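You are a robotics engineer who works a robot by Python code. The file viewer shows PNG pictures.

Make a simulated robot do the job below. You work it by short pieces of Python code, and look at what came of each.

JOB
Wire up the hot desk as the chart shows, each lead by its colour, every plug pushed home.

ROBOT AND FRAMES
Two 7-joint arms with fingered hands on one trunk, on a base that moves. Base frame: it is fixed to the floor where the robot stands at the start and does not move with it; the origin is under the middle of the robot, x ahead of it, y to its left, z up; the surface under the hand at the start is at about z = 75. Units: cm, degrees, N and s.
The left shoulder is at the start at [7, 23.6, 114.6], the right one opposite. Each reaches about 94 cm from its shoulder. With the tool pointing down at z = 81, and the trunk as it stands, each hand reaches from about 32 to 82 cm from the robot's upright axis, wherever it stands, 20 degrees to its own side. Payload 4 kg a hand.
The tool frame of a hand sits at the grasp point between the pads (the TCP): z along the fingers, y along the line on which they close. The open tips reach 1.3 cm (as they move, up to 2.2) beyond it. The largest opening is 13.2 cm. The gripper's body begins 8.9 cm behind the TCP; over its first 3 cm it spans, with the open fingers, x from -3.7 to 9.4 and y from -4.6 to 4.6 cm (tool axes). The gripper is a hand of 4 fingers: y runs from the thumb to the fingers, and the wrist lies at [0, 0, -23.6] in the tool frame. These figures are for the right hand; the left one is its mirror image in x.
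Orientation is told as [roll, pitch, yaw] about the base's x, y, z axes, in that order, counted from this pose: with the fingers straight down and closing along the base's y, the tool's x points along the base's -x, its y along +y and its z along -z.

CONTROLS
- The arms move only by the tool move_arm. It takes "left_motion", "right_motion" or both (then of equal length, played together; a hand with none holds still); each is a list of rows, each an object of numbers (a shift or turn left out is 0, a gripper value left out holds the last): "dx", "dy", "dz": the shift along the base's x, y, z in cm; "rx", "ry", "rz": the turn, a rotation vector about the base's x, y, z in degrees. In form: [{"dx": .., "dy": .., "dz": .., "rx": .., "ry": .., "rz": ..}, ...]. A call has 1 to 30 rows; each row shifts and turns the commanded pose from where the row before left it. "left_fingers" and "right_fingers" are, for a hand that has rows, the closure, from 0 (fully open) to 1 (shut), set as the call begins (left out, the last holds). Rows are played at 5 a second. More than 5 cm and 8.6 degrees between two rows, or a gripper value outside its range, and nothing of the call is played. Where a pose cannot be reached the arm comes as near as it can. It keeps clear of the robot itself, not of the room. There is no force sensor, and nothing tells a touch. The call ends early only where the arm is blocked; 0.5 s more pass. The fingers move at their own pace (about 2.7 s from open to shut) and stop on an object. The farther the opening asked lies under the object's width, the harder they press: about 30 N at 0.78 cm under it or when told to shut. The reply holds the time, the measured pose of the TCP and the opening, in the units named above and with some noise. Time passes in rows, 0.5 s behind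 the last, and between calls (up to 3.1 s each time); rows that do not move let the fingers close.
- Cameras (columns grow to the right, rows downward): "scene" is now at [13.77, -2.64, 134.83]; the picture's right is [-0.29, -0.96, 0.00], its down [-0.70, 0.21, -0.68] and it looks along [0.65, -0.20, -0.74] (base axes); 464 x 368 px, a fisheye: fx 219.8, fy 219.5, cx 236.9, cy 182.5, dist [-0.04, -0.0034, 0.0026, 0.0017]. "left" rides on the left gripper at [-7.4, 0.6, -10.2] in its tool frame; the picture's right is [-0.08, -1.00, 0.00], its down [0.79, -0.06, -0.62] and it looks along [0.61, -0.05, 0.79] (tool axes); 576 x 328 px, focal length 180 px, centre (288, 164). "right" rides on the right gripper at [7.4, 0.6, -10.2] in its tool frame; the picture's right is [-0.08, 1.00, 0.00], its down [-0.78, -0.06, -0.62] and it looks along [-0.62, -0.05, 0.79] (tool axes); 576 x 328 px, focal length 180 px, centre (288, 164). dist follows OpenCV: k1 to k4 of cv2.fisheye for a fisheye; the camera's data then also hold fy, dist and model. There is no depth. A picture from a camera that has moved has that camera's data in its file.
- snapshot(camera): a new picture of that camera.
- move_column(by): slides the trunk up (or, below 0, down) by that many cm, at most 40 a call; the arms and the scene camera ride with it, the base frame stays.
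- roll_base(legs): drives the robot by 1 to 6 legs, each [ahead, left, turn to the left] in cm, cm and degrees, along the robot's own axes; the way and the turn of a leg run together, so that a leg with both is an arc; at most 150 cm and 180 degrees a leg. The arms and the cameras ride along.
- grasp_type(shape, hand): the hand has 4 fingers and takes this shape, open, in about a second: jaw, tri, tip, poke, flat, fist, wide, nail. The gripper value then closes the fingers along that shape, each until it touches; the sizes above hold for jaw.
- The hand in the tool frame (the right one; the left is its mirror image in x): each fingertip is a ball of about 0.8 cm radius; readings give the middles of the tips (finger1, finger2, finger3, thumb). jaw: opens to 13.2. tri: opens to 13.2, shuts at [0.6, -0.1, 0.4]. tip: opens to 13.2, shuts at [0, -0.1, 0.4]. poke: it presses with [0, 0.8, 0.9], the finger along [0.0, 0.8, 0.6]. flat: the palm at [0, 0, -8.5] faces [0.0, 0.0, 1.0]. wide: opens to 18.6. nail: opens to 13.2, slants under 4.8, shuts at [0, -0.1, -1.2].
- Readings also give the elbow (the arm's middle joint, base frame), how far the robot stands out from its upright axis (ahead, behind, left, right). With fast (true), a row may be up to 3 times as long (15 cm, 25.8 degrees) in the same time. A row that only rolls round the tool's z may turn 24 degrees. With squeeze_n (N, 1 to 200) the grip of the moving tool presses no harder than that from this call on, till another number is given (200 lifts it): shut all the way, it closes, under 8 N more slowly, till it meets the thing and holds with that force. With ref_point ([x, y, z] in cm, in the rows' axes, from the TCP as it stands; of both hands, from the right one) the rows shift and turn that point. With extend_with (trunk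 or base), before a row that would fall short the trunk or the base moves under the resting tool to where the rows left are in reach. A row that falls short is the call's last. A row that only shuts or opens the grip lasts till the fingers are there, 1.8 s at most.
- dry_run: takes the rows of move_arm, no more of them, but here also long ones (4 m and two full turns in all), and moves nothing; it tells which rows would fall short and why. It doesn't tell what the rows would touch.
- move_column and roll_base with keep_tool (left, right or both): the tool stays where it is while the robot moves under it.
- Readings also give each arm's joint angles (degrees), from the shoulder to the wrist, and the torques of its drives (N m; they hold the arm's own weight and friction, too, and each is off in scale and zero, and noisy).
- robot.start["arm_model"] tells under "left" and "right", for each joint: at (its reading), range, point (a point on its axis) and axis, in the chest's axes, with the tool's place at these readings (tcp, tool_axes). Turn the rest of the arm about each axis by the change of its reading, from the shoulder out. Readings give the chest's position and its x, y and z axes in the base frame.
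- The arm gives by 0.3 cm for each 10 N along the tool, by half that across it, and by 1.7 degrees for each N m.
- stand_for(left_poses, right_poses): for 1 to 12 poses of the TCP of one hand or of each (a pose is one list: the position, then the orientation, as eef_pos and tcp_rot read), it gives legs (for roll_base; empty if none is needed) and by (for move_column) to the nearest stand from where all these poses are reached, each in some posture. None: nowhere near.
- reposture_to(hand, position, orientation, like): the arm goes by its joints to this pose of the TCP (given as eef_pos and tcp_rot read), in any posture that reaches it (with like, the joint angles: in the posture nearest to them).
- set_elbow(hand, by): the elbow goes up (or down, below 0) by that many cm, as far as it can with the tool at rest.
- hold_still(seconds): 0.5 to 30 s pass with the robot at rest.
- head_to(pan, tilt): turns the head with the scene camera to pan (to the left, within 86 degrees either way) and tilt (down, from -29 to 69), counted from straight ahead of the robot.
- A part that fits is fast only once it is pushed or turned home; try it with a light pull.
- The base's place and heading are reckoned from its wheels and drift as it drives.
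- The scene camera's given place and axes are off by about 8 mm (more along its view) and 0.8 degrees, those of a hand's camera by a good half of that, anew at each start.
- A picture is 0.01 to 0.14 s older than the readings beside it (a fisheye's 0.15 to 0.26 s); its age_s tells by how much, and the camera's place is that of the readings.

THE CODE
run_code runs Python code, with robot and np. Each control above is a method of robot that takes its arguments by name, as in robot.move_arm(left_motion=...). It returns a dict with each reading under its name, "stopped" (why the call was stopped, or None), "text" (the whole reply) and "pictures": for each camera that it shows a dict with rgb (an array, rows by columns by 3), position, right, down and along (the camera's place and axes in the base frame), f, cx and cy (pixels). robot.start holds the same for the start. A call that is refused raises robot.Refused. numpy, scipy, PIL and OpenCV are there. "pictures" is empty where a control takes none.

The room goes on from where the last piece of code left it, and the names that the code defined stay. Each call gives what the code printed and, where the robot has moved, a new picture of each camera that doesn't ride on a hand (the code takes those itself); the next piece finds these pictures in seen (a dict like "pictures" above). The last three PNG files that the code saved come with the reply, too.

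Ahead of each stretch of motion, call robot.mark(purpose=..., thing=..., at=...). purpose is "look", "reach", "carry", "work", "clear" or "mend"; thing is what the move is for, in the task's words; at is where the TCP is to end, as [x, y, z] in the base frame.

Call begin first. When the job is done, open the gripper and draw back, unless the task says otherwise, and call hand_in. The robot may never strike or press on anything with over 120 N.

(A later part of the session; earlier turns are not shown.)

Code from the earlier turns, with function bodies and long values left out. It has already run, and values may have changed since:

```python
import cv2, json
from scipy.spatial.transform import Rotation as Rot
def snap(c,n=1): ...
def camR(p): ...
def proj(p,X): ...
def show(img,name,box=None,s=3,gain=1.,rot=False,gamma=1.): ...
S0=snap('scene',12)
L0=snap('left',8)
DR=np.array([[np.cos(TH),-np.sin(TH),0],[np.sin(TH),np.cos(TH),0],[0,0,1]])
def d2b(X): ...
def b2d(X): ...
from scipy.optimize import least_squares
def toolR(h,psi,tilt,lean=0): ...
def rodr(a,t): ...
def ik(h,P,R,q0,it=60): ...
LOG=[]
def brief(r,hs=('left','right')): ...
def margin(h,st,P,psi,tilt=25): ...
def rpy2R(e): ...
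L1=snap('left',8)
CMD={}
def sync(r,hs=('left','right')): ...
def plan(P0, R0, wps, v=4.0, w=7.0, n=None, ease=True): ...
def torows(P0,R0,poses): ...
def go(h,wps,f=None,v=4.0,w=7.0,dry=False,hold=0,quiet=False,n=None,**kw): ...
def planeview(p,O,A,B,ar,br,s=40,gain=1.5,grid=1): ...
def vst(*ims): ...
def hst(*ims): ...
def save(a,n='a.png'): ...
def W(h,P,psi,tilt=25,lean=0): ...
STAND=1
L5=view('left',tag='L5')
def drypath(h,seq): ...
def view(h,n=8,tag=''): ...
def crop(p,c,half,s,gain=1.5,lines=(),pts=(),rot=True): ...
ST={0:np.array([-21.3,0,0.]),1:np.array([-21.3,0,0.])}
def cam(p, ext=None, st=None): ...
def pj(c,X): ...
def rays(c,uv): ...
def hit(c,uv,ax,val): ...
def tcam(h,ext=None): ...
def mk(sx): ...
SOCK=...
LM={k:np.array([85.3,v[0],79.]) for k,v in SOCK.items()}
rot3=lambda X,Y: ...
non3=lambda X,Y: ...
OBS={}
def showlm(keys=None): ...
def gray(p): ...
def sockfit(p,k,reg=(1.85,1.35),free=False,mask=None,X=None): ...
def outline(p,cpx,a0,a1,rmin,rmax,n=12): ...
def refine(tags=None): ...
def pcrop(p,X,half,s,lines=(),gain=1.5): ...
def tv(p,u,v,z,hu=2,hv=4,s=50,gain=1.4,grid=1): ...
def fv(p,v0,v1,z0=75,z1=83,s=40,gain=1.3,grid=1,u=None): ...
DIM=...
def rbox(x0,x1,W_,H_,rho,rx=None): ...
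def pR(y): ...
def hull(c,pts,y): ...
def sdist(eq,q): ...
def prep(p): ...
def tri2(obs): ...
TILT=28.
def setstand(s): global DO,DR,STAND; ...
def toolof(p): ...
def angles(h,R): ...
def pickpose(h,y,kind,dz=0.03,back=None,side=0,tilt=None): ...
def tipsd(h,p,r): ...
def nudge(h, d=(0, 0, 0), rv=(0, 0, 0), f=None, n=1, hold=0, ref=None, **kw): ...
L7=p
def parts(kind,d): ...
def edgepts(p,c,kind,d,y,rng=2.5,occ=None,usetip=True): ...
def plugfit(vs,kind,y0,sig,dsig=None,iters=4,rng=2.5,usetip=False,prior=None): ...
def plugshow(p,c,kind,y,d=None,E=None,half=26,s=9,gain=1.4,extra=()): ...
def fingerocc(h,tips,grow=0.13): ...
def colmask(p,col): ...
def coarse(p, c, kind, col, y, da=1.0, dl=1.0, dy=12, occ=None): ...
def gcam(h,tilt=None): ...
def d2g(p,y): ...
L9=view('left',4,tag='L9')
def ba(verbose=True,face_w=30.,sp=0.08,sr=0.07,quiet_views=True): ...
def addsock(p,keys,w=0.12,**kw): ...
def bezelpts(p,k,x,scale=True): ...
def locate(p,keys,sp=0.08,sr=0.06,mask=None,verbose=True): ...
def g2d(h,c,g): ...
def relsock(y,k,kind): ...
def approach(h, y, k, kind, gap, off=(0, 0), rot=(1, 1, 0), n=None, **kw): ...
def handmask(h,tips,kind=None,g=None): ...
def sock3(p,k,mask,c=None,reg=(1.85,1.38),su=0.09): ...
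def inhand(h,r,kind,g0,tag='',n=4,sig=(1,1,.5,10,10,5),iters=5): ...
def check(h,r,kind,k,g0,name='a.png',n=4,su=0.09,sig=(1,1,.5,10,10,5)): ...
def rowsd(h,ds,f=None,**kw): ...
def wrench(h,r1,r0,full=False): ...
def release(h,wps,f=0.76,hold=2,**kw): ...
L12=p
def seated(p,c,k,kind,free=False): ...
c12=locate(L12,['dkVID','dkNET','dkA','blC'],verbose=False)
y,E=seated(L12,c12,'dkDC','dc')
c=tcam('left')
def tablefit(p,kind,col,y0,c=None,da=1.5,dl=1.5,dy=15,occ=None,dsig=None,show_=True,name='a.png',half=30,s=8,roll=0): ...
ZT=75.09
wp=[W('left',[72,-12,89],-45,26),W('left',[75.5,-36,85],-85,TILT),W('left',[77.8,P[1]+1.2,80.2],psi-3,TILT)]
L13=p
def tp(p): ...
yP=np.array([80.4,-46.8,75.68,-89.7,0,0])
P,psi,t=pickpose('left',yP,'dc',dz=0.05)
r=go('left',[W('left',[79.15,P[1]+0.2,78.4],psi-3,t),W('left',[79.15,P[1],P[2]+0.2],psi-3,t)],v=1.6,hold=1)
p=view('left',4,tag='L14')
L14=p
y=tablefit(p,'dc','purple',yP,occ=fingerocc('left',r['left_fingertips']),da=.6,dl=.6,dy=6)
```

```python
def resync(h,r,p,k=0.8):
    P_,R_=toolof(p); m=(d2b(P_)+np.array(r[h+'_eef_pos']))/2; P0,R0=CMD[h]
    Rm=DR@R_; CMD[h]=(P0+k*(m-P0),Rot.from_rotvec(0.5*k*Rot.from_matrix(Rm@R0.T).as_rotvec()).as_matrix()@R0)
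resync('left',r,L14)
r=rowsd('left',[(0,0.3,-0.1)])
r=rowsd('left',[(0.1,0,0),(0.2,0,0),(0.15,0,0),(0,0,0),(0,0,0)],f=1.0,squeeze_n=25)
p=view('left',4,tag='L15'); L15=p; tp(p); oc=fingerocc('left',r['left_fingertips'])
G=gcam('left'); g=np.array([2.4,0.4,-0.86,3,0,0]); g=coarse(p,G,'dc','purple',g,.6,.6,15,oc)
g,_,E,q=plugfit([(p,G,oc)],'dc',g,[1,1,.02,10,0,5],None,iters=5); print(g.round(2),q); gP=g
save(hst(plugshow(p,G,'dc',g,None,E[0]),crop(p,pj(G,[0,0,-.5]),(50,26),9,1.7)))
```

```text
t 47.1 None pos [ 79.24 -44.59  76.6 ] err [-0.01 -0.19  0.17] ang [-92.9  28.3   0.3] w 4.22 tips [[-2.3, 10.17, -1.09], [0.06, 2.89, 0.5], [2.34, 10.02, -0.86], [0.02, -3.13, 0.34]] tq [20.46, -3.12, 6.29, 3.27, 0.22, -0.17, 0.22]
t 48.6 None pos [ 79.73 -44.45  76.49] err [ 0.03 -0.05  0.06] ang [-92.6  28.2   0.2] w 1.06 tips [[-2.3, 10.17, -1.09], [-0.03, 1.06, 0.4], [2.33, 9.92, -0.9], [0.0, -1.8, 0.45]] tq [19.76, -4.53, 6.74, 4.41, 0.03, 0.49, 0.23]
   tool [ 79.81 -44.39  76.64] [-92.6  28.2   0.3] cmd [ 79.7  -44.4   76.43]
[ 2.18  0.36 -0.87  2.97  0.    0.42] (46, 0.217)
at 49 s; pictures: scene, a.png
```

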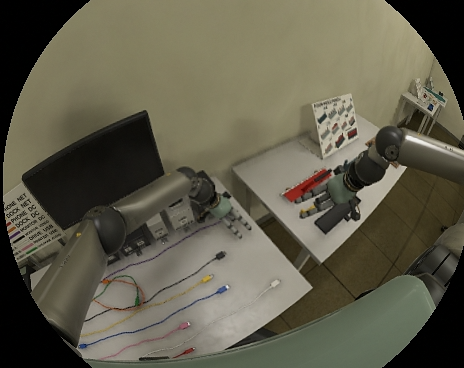

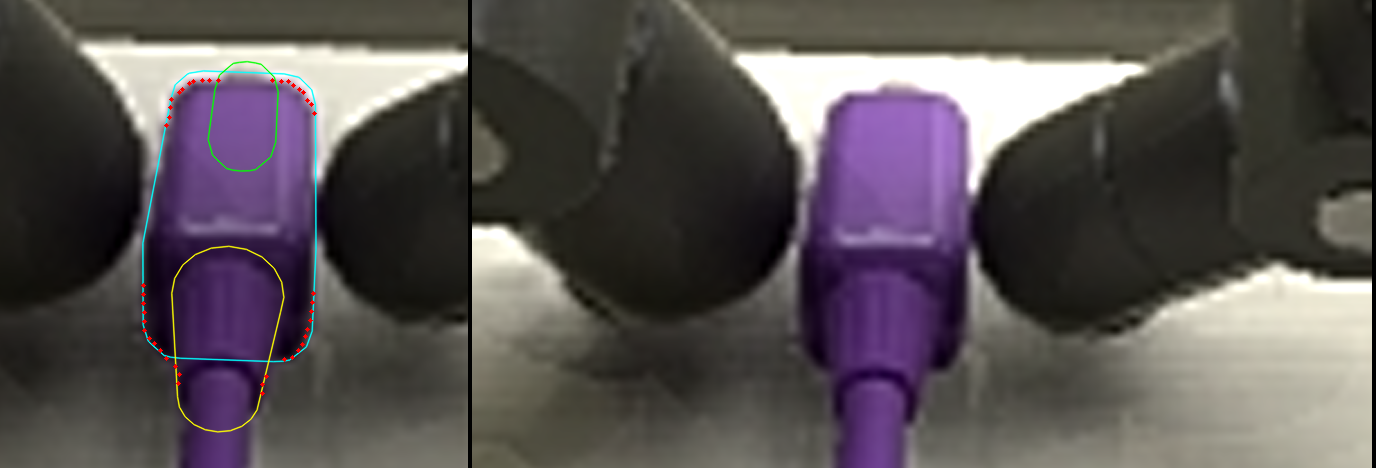

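```python
g,_,E,q=plugfit([(L15,G,oc)],'dc',g,[1,1,.5,10,0,5],None,iters=5); print('scale-based',g.round(2),q); gP=g
ZT=74.98
def pinchQ(g): return pR(g).T@(np.array([0.21,g[1]-np.sin(np.radians(g[3]))*(g[0]-.21),-0.45])-g[:3])
print(pinchQ(gP))
def plugfitQ(p,G,oc,kind,g0,Q,sq=0.05,iters=5,rng=2.5):
    # in-hand fit: the pinched point Q (plug frame) keeps its x,z in the grip frame
    x=np.array(g0,float); d=DIM[kind]; PP=parts(kind,d); prep(p)
    for it in range(iters):
        e=edgepts(p,G,kind,d,x,rng if it<iters-2 else 1.6,oc,False)
        def f(z,raw=False):
            res=[sdist(hull(G,PP[pi],z)[1],e[e[:,2]==pi,:2])-z[6] for pi in (0,2) if (e[:,2]==pi).any()]
            res=np.concatenate(res)
            if raw: return res
            q=z[:3]+pR(z)@Q
            return np.r_[res/0.35,np.repeat([(q[0]-.21)/sq/1.5,(q[2]+.45)/sq,z[5]/4,z[6]/.2],9)/3]
        s=least_squares(f,np.r_[x,0],loss='cauchy',x_scale=[.1,.1,.1,2,2,2,.2]); x=s.x[:6]
    q=x[:3]+pR(x)@Q
    print('   in hand',x.round(2),'slip',(q[[0,2]]-[.21,-.45]).round(2),'bias',s.x[6].round(2),len(e),np.median(abs(f(s.x,True))).round(2)); return x,e
GR={}
def inhand(h,r,kind,g0,tag='',n=4,sig=None,iters=5):
    p=view(h,n,tag=tag); oc=fingerocc(h,r[h+'_fingertips'])
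    g,E=plugfitQ(p,gcam(h),oc,kind,g0,GR[h],0.05 if sig is None or not np.isscalar(sig) else sig); return p,g,E
GR['left']=pinchQ(gP)
P0=b2d(CMD['left'][0])
wp=[W('left',P0+[-0.3,0.4,2.2],-92,TILT),W('left',[76,-36,84],-72,TILT),W('left',[73,-17,84.5],-30,TILT),W('left',[74,-5,82],-6,TILT),W('left',[76.8,-2.3,80.5],-3,TILT-1)]
drypath('left',wp+[W('left',[84,-2.3,80],-3,25)])
robot.mark(purpose='carry',thing='purple lead to MONITOR DC',at=list(d2b([82.7,-2.3,80.2])))
def go2(h,wps,pre=0,post=0,f=None,**kw):
    P0,R0=CMD[h]; poses=[(P0,R0)]*pre+plan(P0,R0,wps,**kw); poses+=[poses[-1]]*post; rows=torows(P0,R0,poses)
    for i in range(0,len(rows),30):
        a={h+'_motion':rows[i:i+30]}
        if f is not None: a[h+'_fingers']=float(f)
        r=robot.move_arm(**a)
        if r['stopped']: print(r['text'][:500]); break
    CMD[h]=poses[-1]; LOG.append(r); e=(np.array(r[h+'_eef_pos'])-CMD[h][0])@DR
    print('t',r['clock'],r['stopped'],'rows',len(rows),'pos',b2d(r[h+'_eef_pos']).round(2),'err',e.round(2),'ang',angles(h,DR.T@rpy2R(r[h+'_tcp_rot'])).round(1),'w',r[h+'_grip_width'],'q',np.round(r[h+'_joint angles']).tolist(),'tips',r[h+'_fingertips'])
    if r['stopped']: sync(r,(h,))
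    return r
r=go2('left',wp,pre=2,post=1,v=3.5)
g0=gP.copy(); g0[4]-=2; g0[2]+=0.08
p,g,y=check('left',r,'dc','moDC',g0); tp(p)
```

```text
scale-based [ 2.47  0.4  -1.07  3.16  0.   -0.29] (46, 0.12)
[-2.26244702 -0.00296146  0.61996202]
every row is in reach
t 52.8 None rows 19 pos [76.56 -2.09 80.5 ] err [-0.24  0.21  0.  ] ang [-3.1 26.9 -0. ] w 0.81 q [60.0, 54.0, -94.0, 120.0, -64.0, -55.0, 71.0] tips [[-2.28, 7.76, 0.37], [-0.02, 0.8, 0.57], [2.26, 7.72, 0.41], [0.01, -1.56, 0.3]]
   in hand [ 2.49  0.42 -0.97  2.66 -2.91 -0.91] slip [-0.   -0.01] bias -0.03 33 0.1
   sock3 moDC cam shift [ 0.03 -0.06 -0.1 ] [100. -75. -84.] res 6.6 hole px 34
   front-socket [-6.25  0.2   0.14] tip-socket [-5.25  0.19  0.17] yaw/pitch/roll [-0.4 -1.9 -0.9]
   tool [76.53 -2.03 80.42] [-3. 27. -0.] cmd [76.8 -2.3 80.5]
at 53 s; pictures: scene, a.png
```

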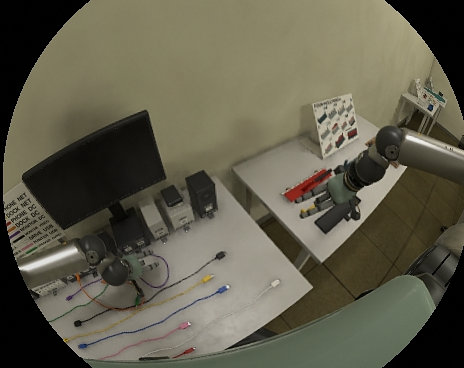

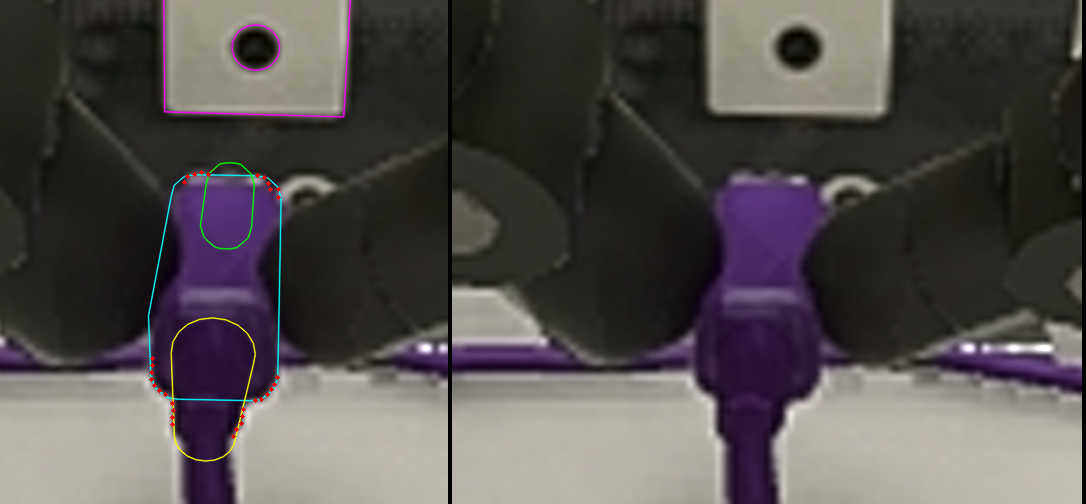

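```python
tg=approach('left',y,'moDC','dc',1.5,off=(0,0.05),rot=(1,.4,0))
r=go2('left',[tg],post=1,v=1.6)
p,g,y=check('left',r,'dc','moDC',g); tp(p); rfree=r
```

```text
t 54.1 None rows 5 pos [80.56 -2.26 80.29] err [-0.01  0.25 -0.13] ang [-2.6 26.5 -0.3] w 0.81 q [62.0, 53.0, -92.0, 114.0, -61.0, -50.0, 65.0] tips [[-2.28, 7.76, 0.37], [-0.02, 0.8, 0.57], [2.26, 7.72, 0.41], [0.01, -1.56, 0.3]]
   in hand [ 2.44  0.39 -1.07  2.36 -0.31  2.05] slip [-0.03 -0.01] bias 0.17 34 0.14
   sock3 moDC cam shift [ 0.03 -0.04 -0.04] [ 81. -56. -64.] res 6.9 hole px 35
   front-socket [-2.38 -0.09  0.07] tip-socket [-1.38 -0.1   0.05] yaw/pitch/roll [-0.3  1.1  1.7]
   tool [80.46 -2.33 80.41] [-2.6 26.6 -0.4] cmd [80.56 -2.51 80.42]
at 54 s; pictures: scene, a.png
```

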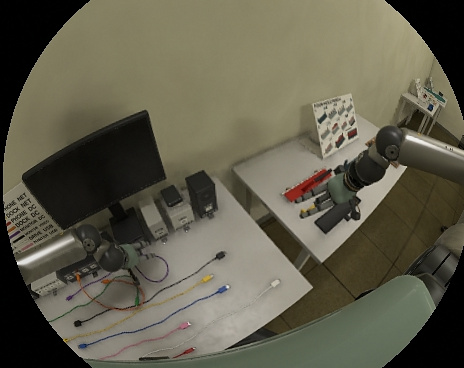

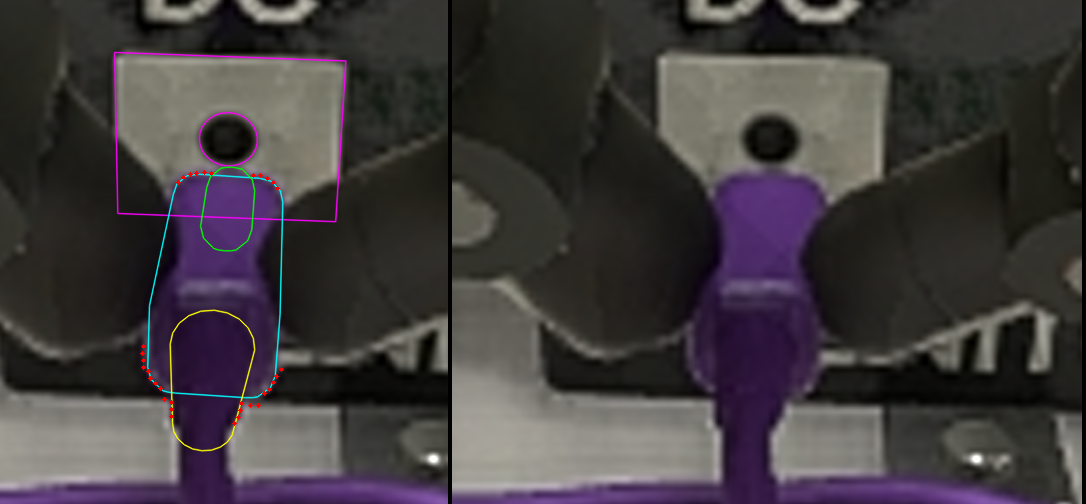

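```python
robot.mark(purpose='work',thing='purple plug into MONITOR DC',at=list(d2b([82.8,-2.3,80.3])))
def enter(h,y,k,kind,depth=0.7,off=(0,0)):
    tip=y[:3]+pR(y)@[DIM[kind][4],0,0]; d=LM[k]-tip+[0,*off]; a=max(d[0]-0.35,0.05); b=d[0]-a+depth
    return rowsd(h,[(a*.5,d[1],d[2]),(a*.5,0,0),(b/3,0,0),(b/3,0,0),(b/3,0,0),(0,0,0)])
r=enter('left',y,'moDC','dc'); wrench('left',r,rfree)
p,g,y=check('left',r,'dc','moDC',g); tp(p)
```

```text
t 55.8 None pos [82.31 -2.24 80.4 ] err [-0.34  0.17  0.03] ang [-2.7 26.2 -0.3] w 0.77 tips [[-2.31, 7.82, 0.26], [-0.02, 0.8, 0.57], [2.26, 7.76, 0.39], [-0.06, -1.51, 0.33]] tq [18.01, 4.06, 10.68, 3.2, 1.14, -1.22, 0.17]
   push force (desk) [ 5.  -0.3 -1.6] res [ 0.72  0.52 -0.03 -0.17  0.01  0.12  0.05]
   in hand [ 2.44  0.32 -1.13  0.62  1.9   4.62] slip [-0.01  0.01] bias 0.26 31 0.21
   sock3 moDC cam shift [ 0.01 -0.02  0.03] [ 35. -26.  -0.] res 6.6 hole px 0
   front-socket [-0.67  0.05  0.04] tip-socket [ 0.33  0.01 -0.02] yaw/pitch/roll [-2.1  3.6  4.3]
   tool [82.21 -2.14 80.39] [-2.7 26.3 -0.3] cmd [82.65 -2.41 80.37]
at 56 s; pictures: scene, a.png
```

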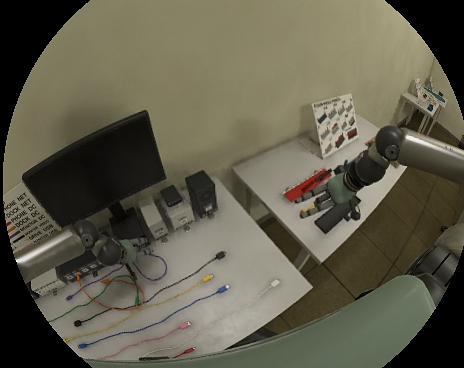

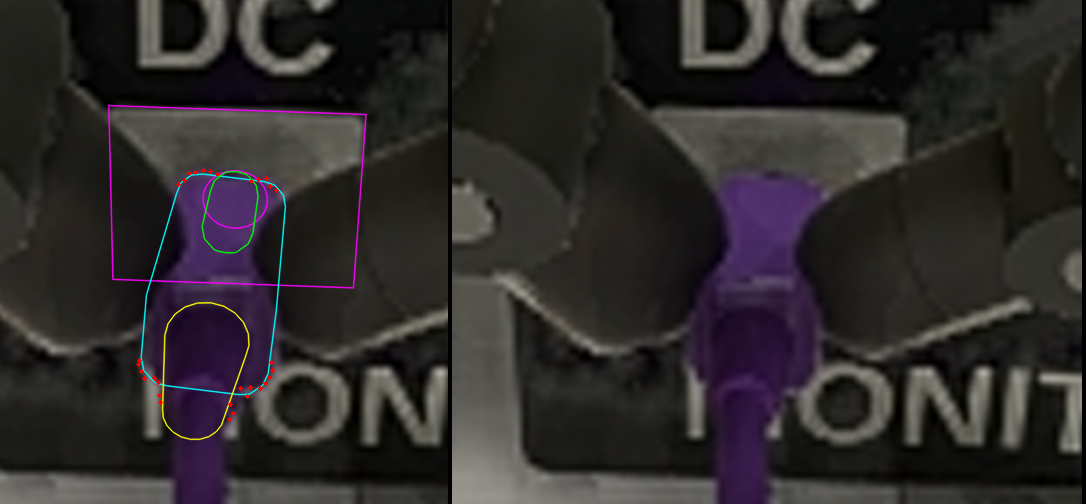

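```python
def home(h,p,g,dist=1.65,yaw=0,dz=0):
    P_=b2d(CMD[h][0]); ref=P_+toolof(p)[1]@toolR(h,0,TILT).T@(g[:3]+pR(g)@GR[h])
    r=nudge(h,(dist,0,dz),(0,0,yaw),n=5,hold=1,ref=ref); return r
r=home('left',p,g,1.7,-4,-0.05); wrench('left',r,rfree)
g0=np.array([2.35,0.5,-1.0,6.5,-1,2])
p,g,y=check('left',r,'dc','moDC',g0); tp(p)
```

```text
t 57.1 None pos [83.03 -2.29 80.29] err [-1.3   0.11 -0.03] ang [-6.8 25.5 -0.2] w 0.81 tips [-0.03, 0.83, 0.55] [-0.03, -1.4, 0.34] tq [25.63, 4.44, 16.67, -2.17, 3.51, -4.09, 0.03]
   push force (desk) [23.2 -3.1 -4.1] res [ 0.76 -0.29  0.26 -0.34 -0.07  0.11 -0.09]
   in hand [ 2.38  0.58 -1.1   8.22  0.18 -3.99] slip [-0.07 -0.03] bias 0.31 28 0.2
   sock3 moDC cam shift [ 0.02 -0.02  0.03] [ 23. -16.  -0.] res 5.1 hole px 0
   front-socket [ 0.06  0.11 -0.09] tip-socket [ 1.06  0.14 -0.14] yaw/pitch/roll [ 1.5  2.7 -3.9]
   tool [82.96 -2.16 80.26] [-6.8 25.5 -0.3] cmd [84.33 -2.4  80.32]
at 57 s; pictures: scene, a.png
```

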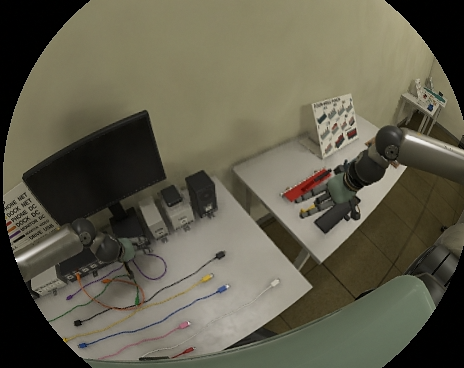

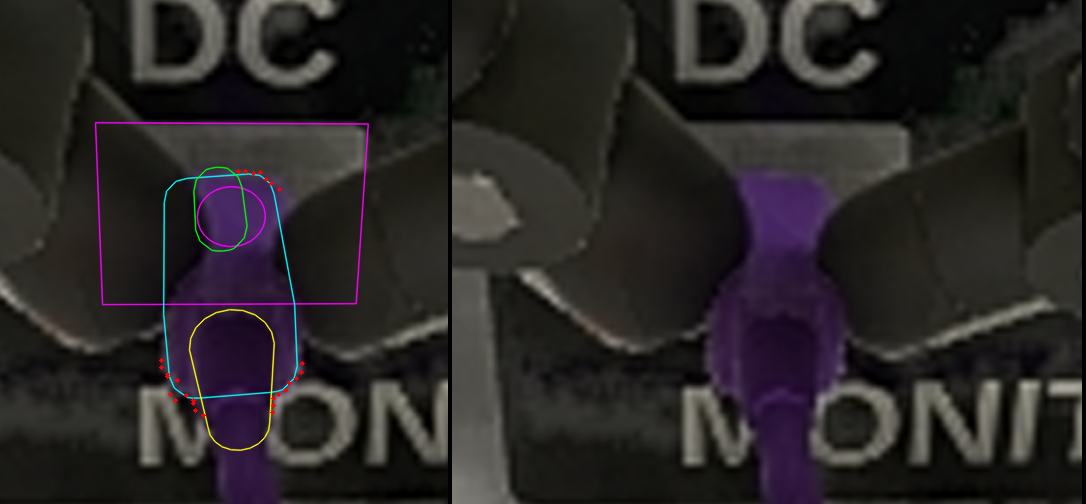

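```python
r=rowsd('left',[(-0.75,0,0),(-0.8,0,0)]); wrench('left',r,rfree)
robot.mark(purpose='clear',thing='purple plug in MONITOR DC',at=list(d2b([76,8,88])))
P0=b2d(CMD['left'][0])
r=go2('left',[W('left',P0+[-0.8,0,2.8],-6,26),W('left',[76,5,87.5],-5,22)],pre=2,f=0.74,v=3.2)
p=view('left',6,tag='L16'); L16=p
show(p,'b.png',None,2,1.4,rot=True)
# room corner, from two earlier pictures
A=[];
for p_,uv in [(L1,non3(1140,700)),(L9,rot3(35,180))]:
    c=cam(p_); d=rays(c,np.array(uv)); A.append((c[0][:2],d[:2]))
t=np.linalg.solve(np.array([A[0][1],-A[1][1]]).T,A[1][0]-A[0][0]); print('corner',A[0][0]+t[0]*A[0][1],t)
for u in (100,102,104,106): print(u,[ (a+d*(u-a[0])/d[0]).round(1) for a,d in A])
print('desk left edge',hit(cam(L1),np.array(non3(1500,455)),2,ZT).round(1),hit(cam(L0),np.array(non3(178,105)),2,ZT).round(1),'skirting',hit(cam(L0),np.array(non3(545,300)),2,0).round(1),hit(cam(L0),np.array(non3(527,300)),2,8).round(1))
```

```text
t 58.0 None pos [82.82 -2.14 80.2 ] err [ 0.03  0.26 -0.12] ang [-6.4 26.4 -0.4] w 0.8 tips [[-2.31, 7.82, 0.26], [-0.03, 0.83, 0.55], [2.26, 7.76, 0.39], [-0.03, -1.4, 0.34]] tq [15.7, 3.04, 9.68, 5.63, 0.82, -0.13, 0.09]
   push force (desk) [-1.2 -0.9  0.2] res [ 0.33  0.87  0.17 -0.11  0.04  0.12 -0.03]
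t 61.1 None rows 8 pos [75.77  5.1  87.45] err [-0.23  0.1  -0.05] ang [-5.1 22.1 -0. ] w 3.48 q [65.0, 70.0, -86.0, 131.0, -71.0, -40.0, 67.0] tips [[-2.3, 10.32, -1.18], [0.03, 2.44, 0.51], [2.21, 10.29, -1.19], [0.01, -2.72, 0.36]]
corner [105.0327849   86.86247192] [82.8479441  39.43260284]
100 [array([100. ,  82.3]), array([100.,  79.])]
102 [array([102. ,  84.1]), array([102. ,  82.1])]
104 [array([104. ,  85.9]), array([104. ,  85.3])]
106 [array([106. ,  87.7]), array([106. ,  88.4])]
desk left edge [54.2 80.3 75. ] [38.2 79.2 75. ] skirting [-6.4 84.3  0. ] [-3.5 84.6  8. ]
at 61 s; pictures: scene, b.png
```

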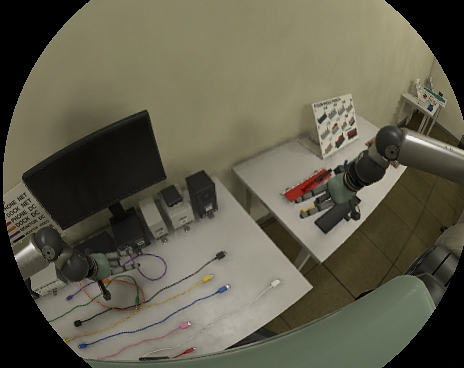

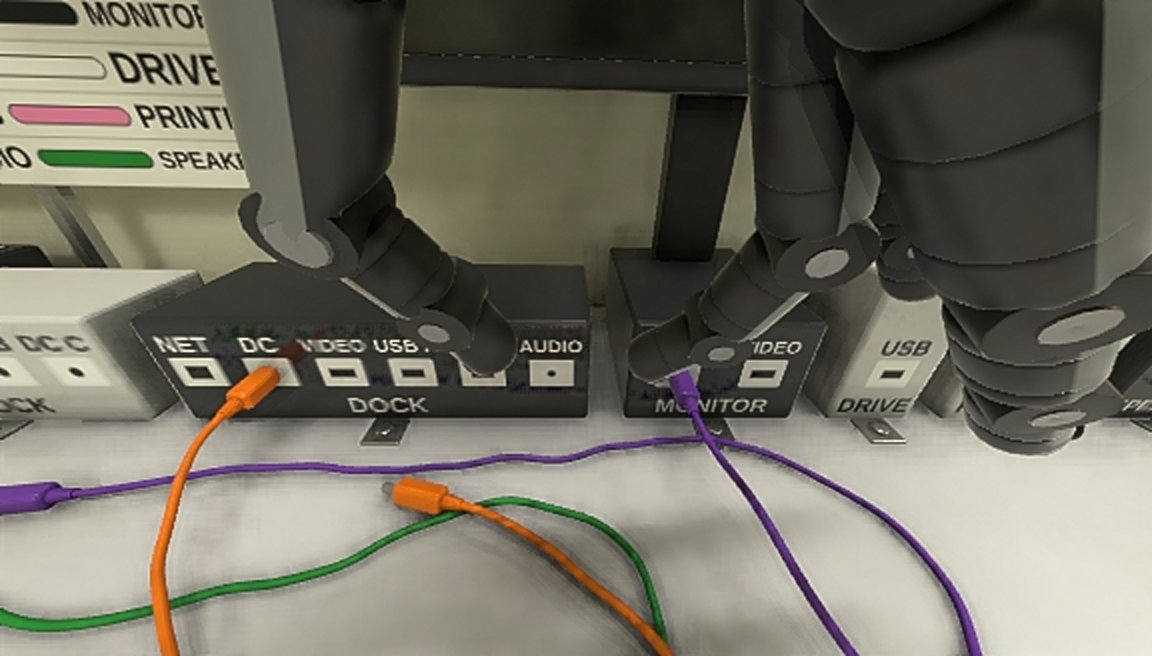

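```python
FR_=hit(cam(L0),np.array(non3(1412,616)),2,ZT); FL_=hit(cam(L0),np.array(non3(178,105)),2,ZT); print(FR_,FL_)
so=[(S0,0,LM[k],non3(*xy)) for k,xy in dict(speaker=(1040,461),printer=(972,455),drive=(906,447),moVID=(843,442),moDC=(802,438),dkAU=(742,437),dkNET=(584,430),blC=(534,428),blNET=(452,429),phNET=(358,431)).items()]
so+=[(S0,0,FL_,non3(177,683)),(S0,0,FR_,non3(1197,764)),(S0,0,np.array([74.94,-42.6,75.6]),non3(1079,528))]
def scam(p,stand,e=None):
    e=SEXT if e is None else e; R=camR(p); C=p['position']+R@e[3:]; R=R@cv2.Rodrigues(np.radians(e[:3]))[0]
    s=ST[stand]; D=rodr(np.array([0,0,1.]),np.radians(s[0])); q=dict(p); q['position']=D.T@(C-[s[1],s[2],0]); q['right'],q['down'],q['along']=(D.T@R).T; return q
s=least_squares(lambda e:np.r_[np.concatenate([proj(scam(p,st,e),X)-uv for p,st,X,uv in so])/.4,e/[1,1,1,.8,.8,2]],np.zeros(6)); SEXT=s.x; print(SEXT.round(2),np.abs(s.fun[:-6]).max()*.4)
def smap(name='a.png',n=6,u0=36,u1=90,v0=-52,v1=80,s=11,z=75.4,gain=1.4):
    p=snap('scene',n); q=scam(p,STAND); save(planeview(q,[0,0,z],[0,-1,0],[-1,0,0],(-v1,-v0),(-u1,-u0),s,gain,10),name); return p
S5=smap()
c16=locate(L16,['dkVID','dkAU','drive'],verbose=False)
y,E=seated(L16,c16,'dkDC','dc'); y2,E2=seated(L16,c16,'moDC','dc')
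save(hst(plugshow(L16,c16,'dc',y,None,E,half=18,s=12),crop(L16,pj(c16,y[:3]-[1.7,0,0]),18,12,1.5),plugshow(L16,c16,'dc',y2,None,E2,half=18,s=12)),'b.png')
```

```text
[ 38.26971897 -51.15420115  74.98      ] [38.20370368 79.20342776 74.98      ]
[-0.72 -0.3  -0.42 -0.32 -0.85  0.72] 0.9492414668194442
  seated dkDC gap 0.15 [0. 0.] [ 0.1 -0.7  0.5] (76, 0.178)
  seated moDC gap 0.22 [0. 0.] [-1.5 -1.3  2.4] (54, 0.256)
at 61 s; pictures: a.png, b.png
```

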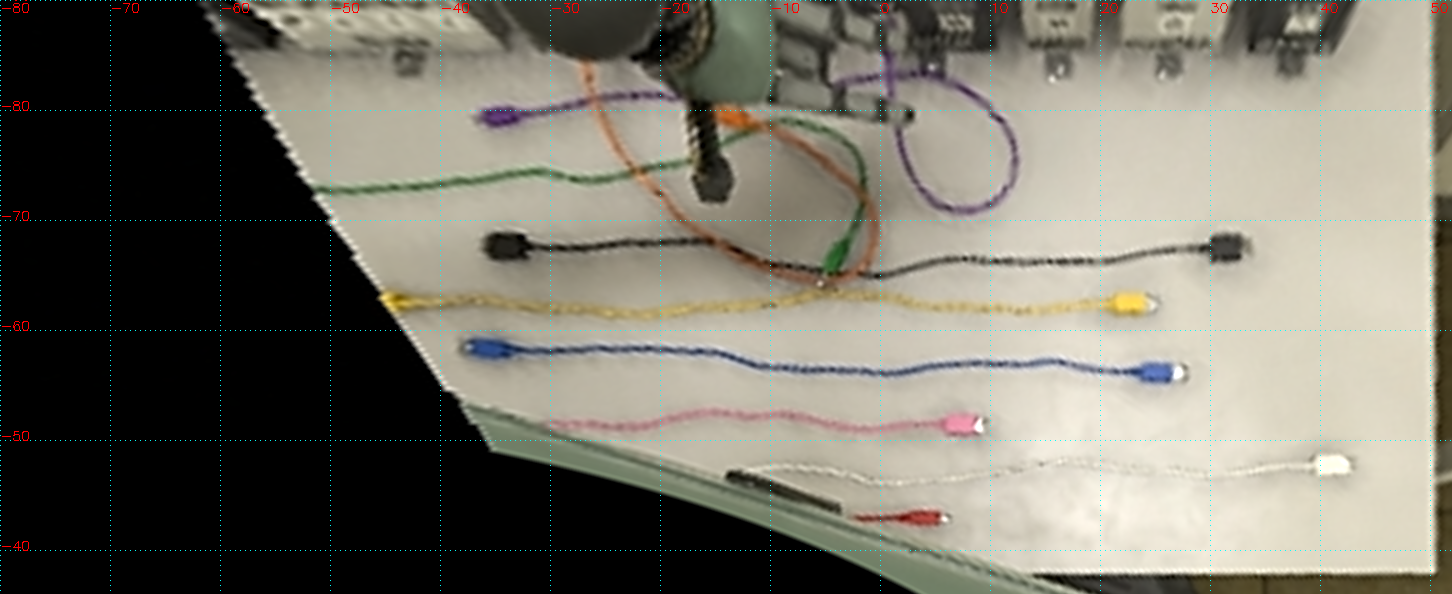

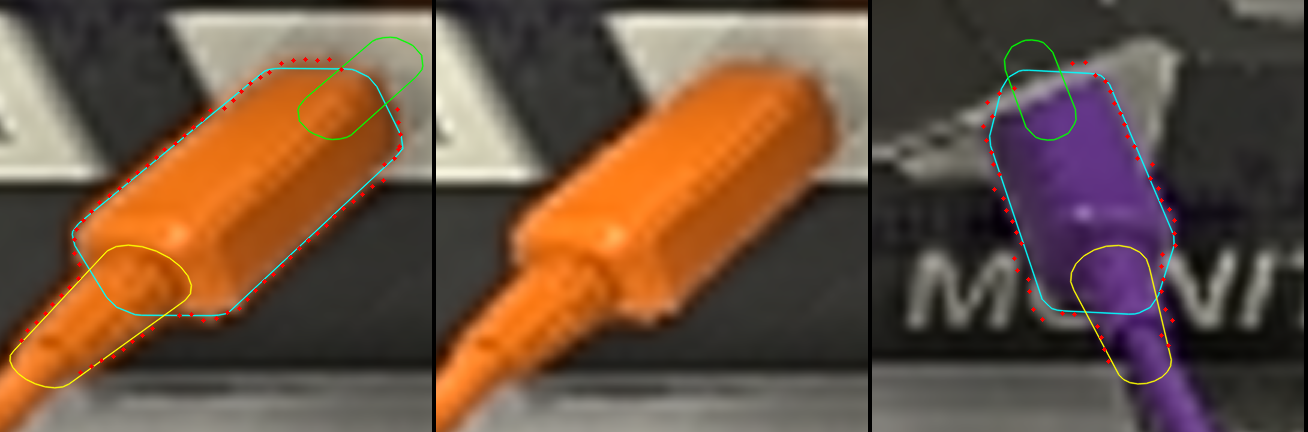

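```python
c=cam(L0); Db=rodr(np.array([0,0,1.]),np.radians(ST[0][0])); cb=(Db@c[0]+[ST[0][1],ST[0][2],0],Db@c[1])
print('trunk lower edge',[hit(cb,np.array(non3(900,803)),0,x).round(0) for x in (5,10,15)])
PL=dict(purpleL=(79.3,33.7,95),orangeL=(79,12.7,80),greenL=(73.5,70,90),greenR=(67,3.7,155),blackL=(67.7,33,90),blackR=(67.6,-30.7,-90),yellowL=(62.8,43.5,90),yellowR=(62.5,-21.5,-90),blueL=(58.4,34.5,90),blueR=(56.3,-24.3,-90),pinkL=(52.5,67,90),pinkR=(51.5,-6.7,-90),whiteL=(47,27,90),whiteR=(48,-40,-90),redL=(43,49,90),redR=(43,-3,-90))
TGT=dict(purpleL='blC',orangeL='blB',greenL='dkAU',greenR='speaker',blackL='dkVID',blackR='moVID',yellowL='phPC',yellowR='dkNET',blueL='phNET',blueR='blNET',pinkL='dkB',pinkR='printer',whiteL='dkA',whiteR='drive',redL='phDC',redR='blA')
def ikm(h,P,R,seeds=None):
    sg=-1 if h=='left' else 1; best=None
    for q0 in seeds or [[30,30,0,70,0,-60,90*sg],[60,50,-80,90,-50,-30,0],[60,50,-80,90,-50,-30,100*sg],[60,10,-80,70,-50,-20,-120*sg],[0,90,-30,110,-30,-20,0],[30,30,0,70,0,-60,-30*sg]]:
        q,e,m=ik(h,P,R,q0,40); sc=m if e<.2 else -e
        if best is None or sc>best[3]: best=(q,e,m,sc)
    return best
sts=[(24,17,0,124),(24,17,0,134),(20,17,0,134)]
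for n,(u,v,ps) in PL.items():
    print(f'{n:8s}',' | '.join(' '.join(f"{h[0]}:{margin(h,st,[u,v,76.5],ps,28)[3]:4.0f}/{margin(h,st,[82.8,LM[TGT[n]][1],80.2],-5 if h=='left' else 5,27)[3]:4.0f}" for h in('left','right')) for st in sts))
```

```text
trunk lower edge [array([ 5.,  4., 94.]), array([10.,  4., 96.]), array([15.,  5., 98.])]
purpleL  l:   0/  26 r:  20/   8 | l:  18/  42 r:   8/   7 | l:  22/  42 r:  -5/   0
orangeL  l:   7/  28 r:  32/   1 | l:  -5/  44 r:  39/  -7 | l:  -5/  44 r:  38/ -18
greenL   l:  16/  18 r: -47/  27 | l:  35/  21 r: -46/  43 | l:  38/  17 r: -48/  42
greenR   l: -10/ -56 r:  18/  40 | l: -17/ -60 r:  19/  51 | l: -13/ -64 r:  19/  49
blackL   l:  -1/  27 r:  30/  24 | l:   7/  39 r:  29/  34 | l:  10/  38 r:  26/  31
blackR   l: -45/  -3 r:  12/  29 | l: -50/ -13 r:  27/  44 | l: -40/ -19 r:  28/  44
yellowL  l:  -1/  39 r:  17/ -56 | l:  10/  52 r:  14/ -47 | l:  11/  49 r:  11/ -47
yellowR  l: -12/  27 r:   5/  18 | l: -15/  45 r:  19/  20 | l: -32/  43 r:  19/  16
blueL    l:  11/  40 r:  29/ -60 | l:   4/  52 r:  32/ -54 | l:   6/  49 r:  30/ -56
blueR    l: -15/  34 r:   8/ -29 | l: -20/  48 r:  22/ -39 | l: -17/  47 r:  21/ -21
pinkL    l:  17/  22 r: -30/  27 | l:  32/  28 r: -30/  43 | l:  30/  24 r: -36/  40
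pinkR    l:  21/ -51 r:   8/  38 | l:  23/ -40 r:   8/  51 | l:  22/ -45 r:   8/  48
whiteL   l:   6/  25 r:  22/  27 | l:   5/  34 r:  37/  38 | l:   7/  31 r:  40/  37
whiteR   l: -44/ -30 r:  22/  34 | l: -42/ -34 r:  37/  48 | l: -49/ -27 r:  37/  46
redL     l:   3/  37 r:   9/ -43 | l:  18/  51 r:  12/ -32 | l:  16/  48 r:  11/ -38
redR     l:  23/  31 r:   8/ -12 | l:  31/  46 r:   5/ -37 | l:  30/  45 r:   7/ -24
at 61 s; pictures: none, as the robot has not moved
```

```python
TB=[('right',[79,33.7,76.5],95),('right',[84,35.9,80.2],6),('right',[79,12.7,76.5],80),('right',[84,40.3,80.2],6),('left',[73.5,70,76.5],90),('left',[84,6.2,80.2],-6),('left',[84,10.7,80.2],-6),('right',[84,-37.5,80.2],6),('left',[62.8,43.5,76.5],88),('left',[58.4,34.5,76.5],88),('left',[43,49,76.5],88),('left',[43,10,76.5],-92),('left',[56,10,76.5],-92),('right',[51.5,-6.7,76.5],-88),('right',[67,3.7,76.5],155)]
for st in [(27,17,8,128.5),(28,17,10,128.5),(28,17,10,137),(30,17,5,128.5),(30,17,5,137),(30,17,0,128.5),(30,17,0,140)]:
    print(st,[round(margin(h,st,P,psi,27)[3]) for h,P,psi in TB])
print(r['robot x, y, heading'],b2d([*r['robot x, y, heading'][:2],0]),r['robot x, y, heading'][2]-ST[1][0])
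```

```text
(27, 17, 8, 128.5) [33, 19, 37, 12, 23, 13, 20, 56, 3, 6, 10, 24, 31, 6, 19]
(28, 17, 10, 128.5) [33, 21, 38, 14, 23, 12, 18, 58, 3, 7, 10, 24, 31, 5, 19]
(28, 17, 10, 137) [31, 21, 46, 12, 40, 11, 18, 68, 16, 10, 22, 37, 39, 15, 23]
(30, 17, 5, 128.5) [32, 17, 37, 10, 22, 18, 24, 55, 3, 10, 8, 21, 31, 4, 19]
(30, 17, 5, 137) [26, 16, 44, 7, 39, 18, 25, 64, 15, 9, 23, 34, 43, 14, 22]
(30, 17, 0, 128.5) [25, 12, 35, 4, 22, 22, 28, 50, 3, 10, 7, 19, 29, 5, 19]
(30, 17, 0, 140) [13, 7, 44, -8, 40, 22, 30, 61, 20, 14, 28, 38, 47, 18, 22]
[19.04, -22.35, -37.9] [ 25.18684217 -11.68907399   0.        ] -17.69973935693716
at 61 s; pictures: none, as the robot has not moved
```

```python
print(r['left_elbow'],r['stands out'])
robot.mark(purpose='reach',thing='purple lead, left plug',at=list(d2b([79,33.5,76.5])))
r=robot.roll_base(legs=[[0.3,27.5,26.0]]); brief(r); print(r['stands out'])
r=robot.head_to(pan=-9,tilt=56); sync(r); LOG.append(r)
ST[2]=ST[1].copy(); setstand(2)
print(b2d([*r['robot x, y, heading'][:2],0]),r['robot x, y, heading'][2]-ST[2][0])
LB=view('left',6,tag='LB'); RB=view('right',6,tag='RB')
def marks(p,s=2,gain=1.3):
    c=cam(p); return crop(p,(287.5,163.5),(288,164),s,gain,[],[(pj(c,LM[k]),(255,0,0)) for k in SOCK if ((LM[k]-c[0])@c[1])[2]>0 and abs(pj(c,LM[k])).max()<900])
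save(vst(marks(LB,2.4),marks(RB,2.4)))
```

```text
[69.05, 8.63, 122.23] [48.1, 28.8, 62.0, 65.5]
t 63.5 stopped None base [30.26, 2.42, -11.7] chest [30.85, 2.34, 128.33]
  left pos(desk) [65.55 53.21 87.33] rot [0.1, 22.1, -179.3] w 3.48 q [65.0, 70.2, -86.5, 131.3, -71.2, -40.3, 67.2]
  right pos(desk) [ 76.79 -17.36  97.06] rot [-0.1, -19.9, -11.6] w 4.2 q [-19.8, 100.0, 10.5, 131.2, -61.9, -12.9, 42.2]
[48.0, 28.8, 62.2, 65.4]
[27.16702715 15.42226806  0.        ] 8.500260643062838
at 65 s; pictures: scene, a.png
```

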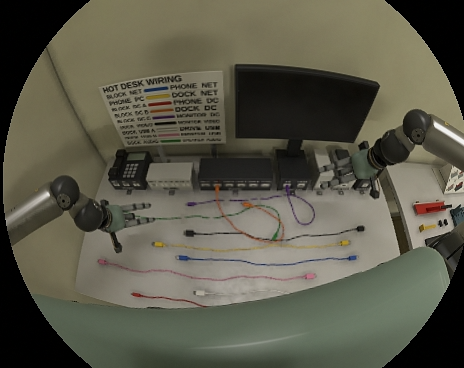

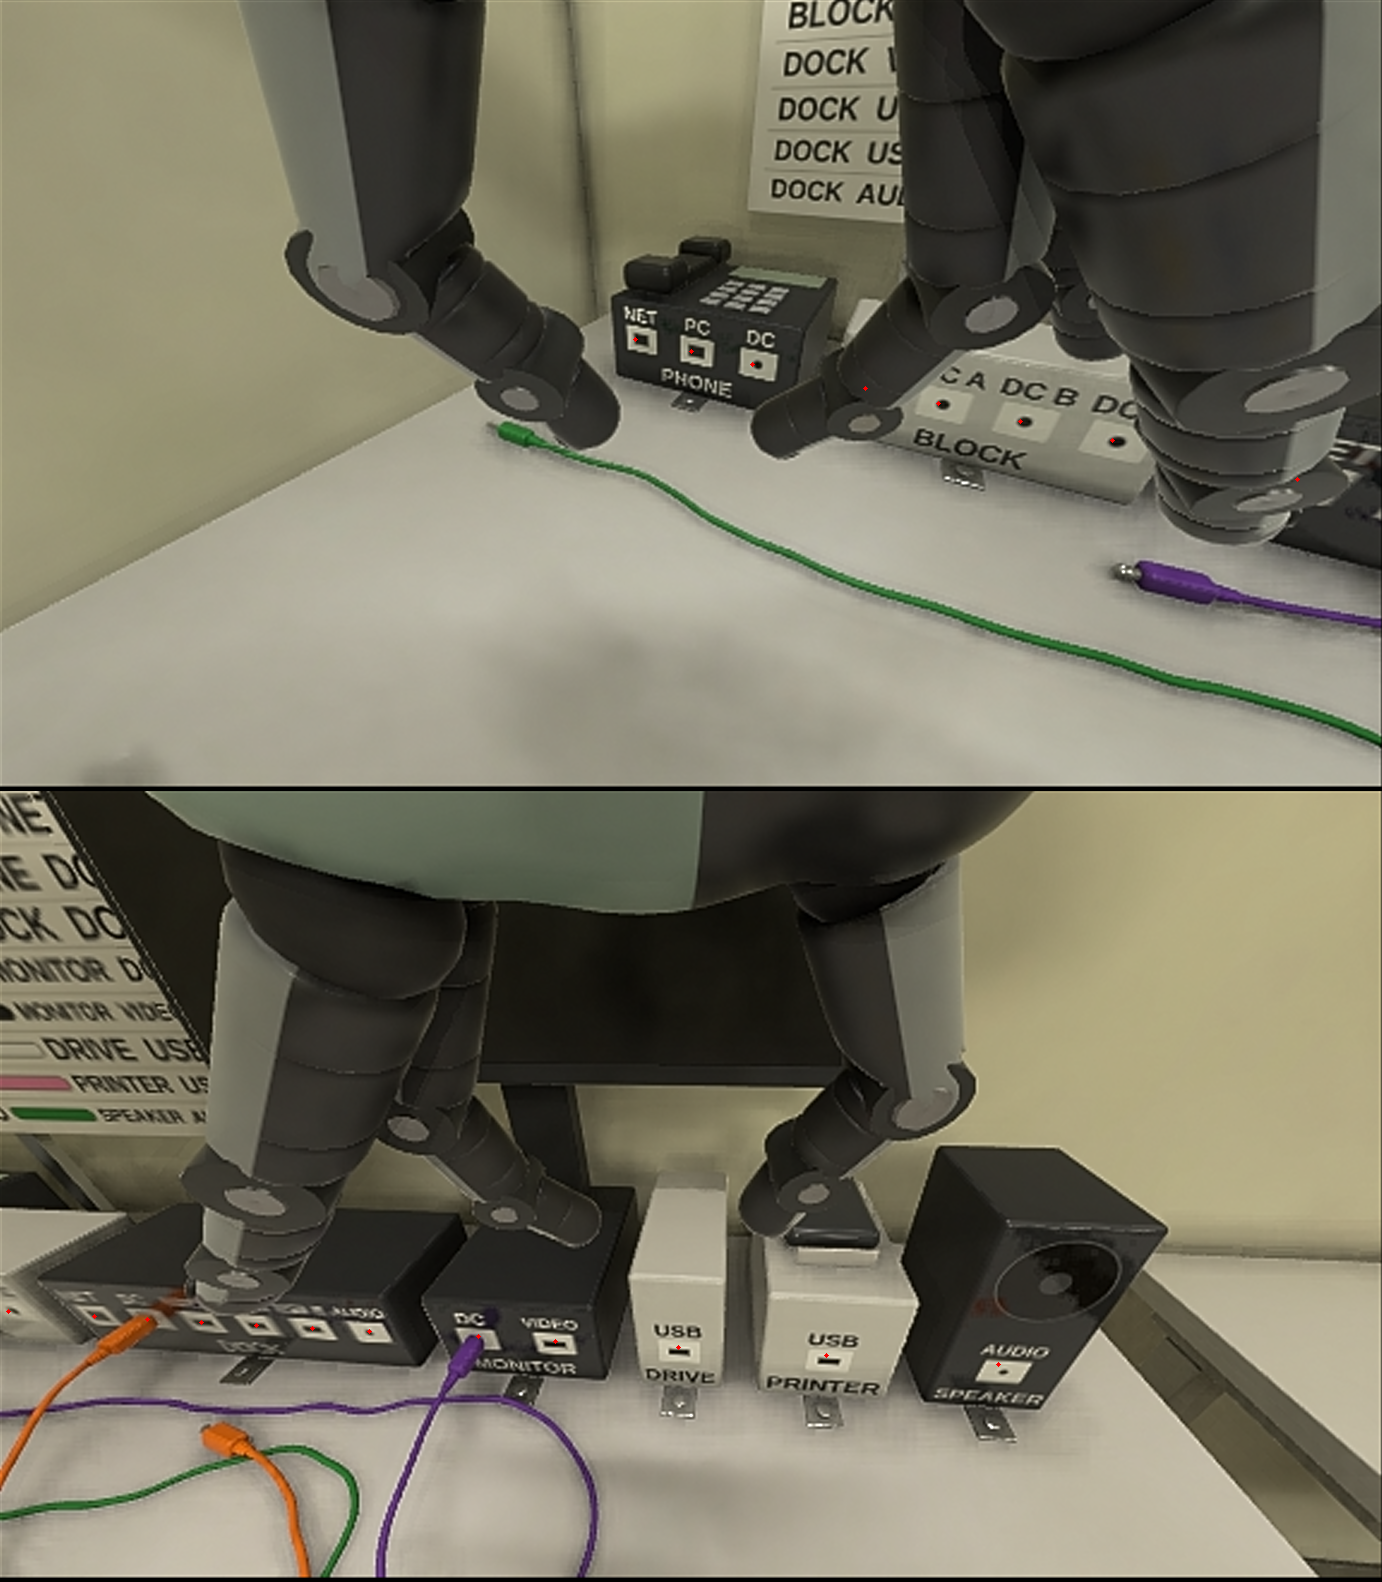

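```python
import io,contextlib
def quiet(f,*a,**k):
    with contextlib.redirect_stdout(io.StringIO()): return f(*a,**k)
KL=['phNET','phPC','phDC','blB']; KR=['dkAU','dkB','moVID','drive','printer','speaker']
quiet(addsock,LB,KL); quiet(addsock,RB,KR); s=quiet(ba)
addsock(LB,KL); addsock(RB,KR); s=ba(); showlm(SOCK)
ZT=74.98
yPL=tablefit(LB,'dc','purple',[79.3,35.8,0,95,0,0],show_=False)
yOL=tablefit(RB,'dc','orange',[79,14.8,0,80,0,0],show_=False)
yGL=tablefit(LB,'au','green',[73.5,72,0,90,0,0],show_=False)
S6=smap('a.png',u0=40)
```

```text
phNET [-0.82 -0.08] [ 132. -108. -110.] 11.0
  phPC [-0.04 -0.01] [ 129. -106. -107.] 10.1
  phDC [-0.05 -0.01] [ 120.  -94. -100.] 9.4
  blB [-0.07 -0.02] [119. -22. -96.] 3.5
  dkAU [-0.04  0.06] [ 138. -104. -118.] 13.9
  dkB [-0.05  0.07] [ 136.  -98. -111.] 11.5
  moVID [0.01 0.05] [ 145. -116. -133.] 12.2
  drive [0.02 0.04] [ 151.  -32. -135.] 7.6
  printer [-0.09 -0.1 ] [ 152.  -29. -134.] 7.2
  speaker [0.06 0.02] [ 141. -106. -118.] 7.9
EXT L [ 0.04  0.17  0.55 -0.15  0.02  1.62] +- [0.11 0.11 0.05 0.04 0.04 0.07]
EXT R [-0.16 -0.36 -0.57 -0.53  0.16 -0.44] +- [0.15 0.12 0.1  0.05 0.06 0.11]
{0: [-20.62, -0.53, -2.41], 1: [-20.17, -0.62, -2.7], 2: [-20.68, -0.59, -2.05]} [0.79 0.97] zs 79.18
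{'phNET': [85.3, 66.83, 79.18], 'phPC': [85.3, 61.84, 79.18], 'phDC': [85.3, 56.82, 79.18], 'blNET': [85.3, 48.92, 79.18], 'blA': [85.3, 44.52, 79.18], 'blB': [85.3, 40.09, 79.19], 'blC': [85.3, 35.69, 79.18], 'dkNET': [85.3, 28.27, 79.18], 'dkDC': [85.3, 23.86, 79.18], 'dkVID': [85.29, 19.44, 79.18], 'dkA': [85.3, 15.03, 79.18], 'dkB': [85.3, 10.63, 79.18], 'dkAU': [85.31, 6.21, 79.18], 'moDC': [85.3, -2.0, 79.18], 'moVID': [85.3, -7.61, 79.18], 'drive': [85.3, -16.32, 79.18], 'printer': [85.3, -26.33, 79.18], 'speaker': [85.3, -37.36, 79.18]}
   on table [78.96 35.05 75.56 96.79  0.    0.  ] (94, 0.137) 
   on table [79.36 14.4  75.56 77.24  0.    0.  ] (44, 0.378) 
   on table [74.28 71.68 75.56 86.34  0.    0.  ] (44, 0.253)
at 65 s; pictures: a.png
```

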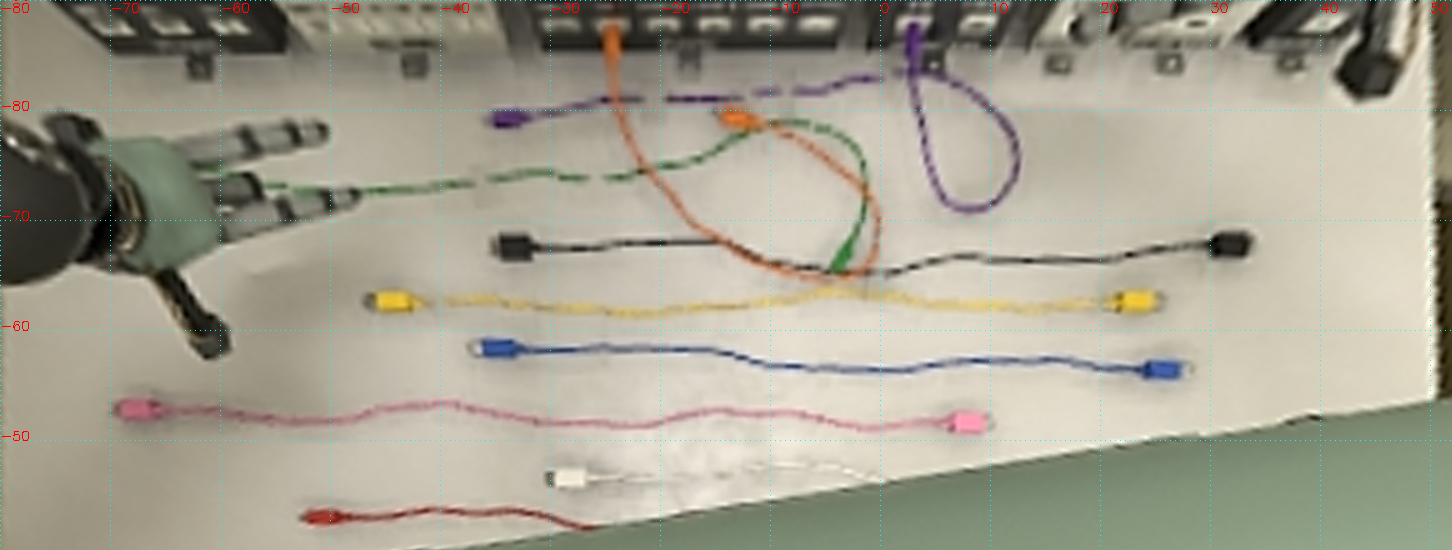

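```python
quiet(addsock,LB,['phNET'],reg=(1.7,1.3)); print(OBS[('LB','phNET')][1]-pj(cam(LB),LM['phNET'])); del OBS[('LB','phNET')]; s=quiet(ba)
sync(r)
P,psi,t=pickpose('right',yOL,'dc'); print(P,psi)
wp=[W('right',[75,-2,89],50,26),W('right',[77.8,P[1]-1.2,80.3],psi+3,TILT)]
drypath('right',wp+[W('right',P-[.5,0,0],psi+3,TILT),W('right',[76,18,84],70,TILT),W('right',[73,34,84],25,TILT),W('right',[76,40,80.4],3,27),W('right',[84.4,40,80.3],7,26),W('right',[76,36,86],30,TILT),W('right',[78.5,32.5,76.5],98,TILT),W('right',[75,34,82],50,TILT),W('right',[76,36,80.4],3,27),W('right',[84.4,36,80.3],7,26)])
robot.mark(purpose='reach',thing='orange lead, left plug',at=list(d2b(P)))
r=go2('right',wp,post=1,f=0.76)
p=view('right',6,tag='R4'); R4=p; tp(p); resync('right',r,p)
yOL=tablefit(p,'dc','orange',yOL,occ=fingerocc('right',r['right_fingertips']),da=.8,dl=.8)
show(p,'b.png',(130,30,450,250),5,1.4,rot=True)
```

```text
[-0.15750458 -0.26145554]
[78.84210153 12.11859053 76.32434956] 77.24044315582873
right hand would fall short: row 2, 3, 4, 5, 6, 7, 8, 9, 10, 11, 12 (row 2: joint 1, 2 at its end (1 is at the shoulder); short by 7.2 cm and 14.0 degrees; another posture of the arm reaches the last pose; with extend_with the robot looks for a place from which the rows are in reach)
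t 67.1 None rows 13 pos [75.6   5.48 84.35] err [-2.2  -5.44  4.05] ang [67.5 27.1  0.3] w 3.13 q [-66.0, 146.0, 15.0, 121.0, -0.0, -11.0, 5.0] tips [[2.36, 10.35, -1.28], [0.0, 2.44, 0.45], [-2.3, 10.12, -1.13], [-0.02, -2.41, 0.44]]
   tool [75.52  5.52 84.27] [67.5 27.1  0.3] cmd [77.8  10.92 80.3 ]
   on table [79.25 14.46 75.56 76.9   0.    0.  ] (45, 0.404)
at 67 s; pictures: scene, a.png, b.png
```

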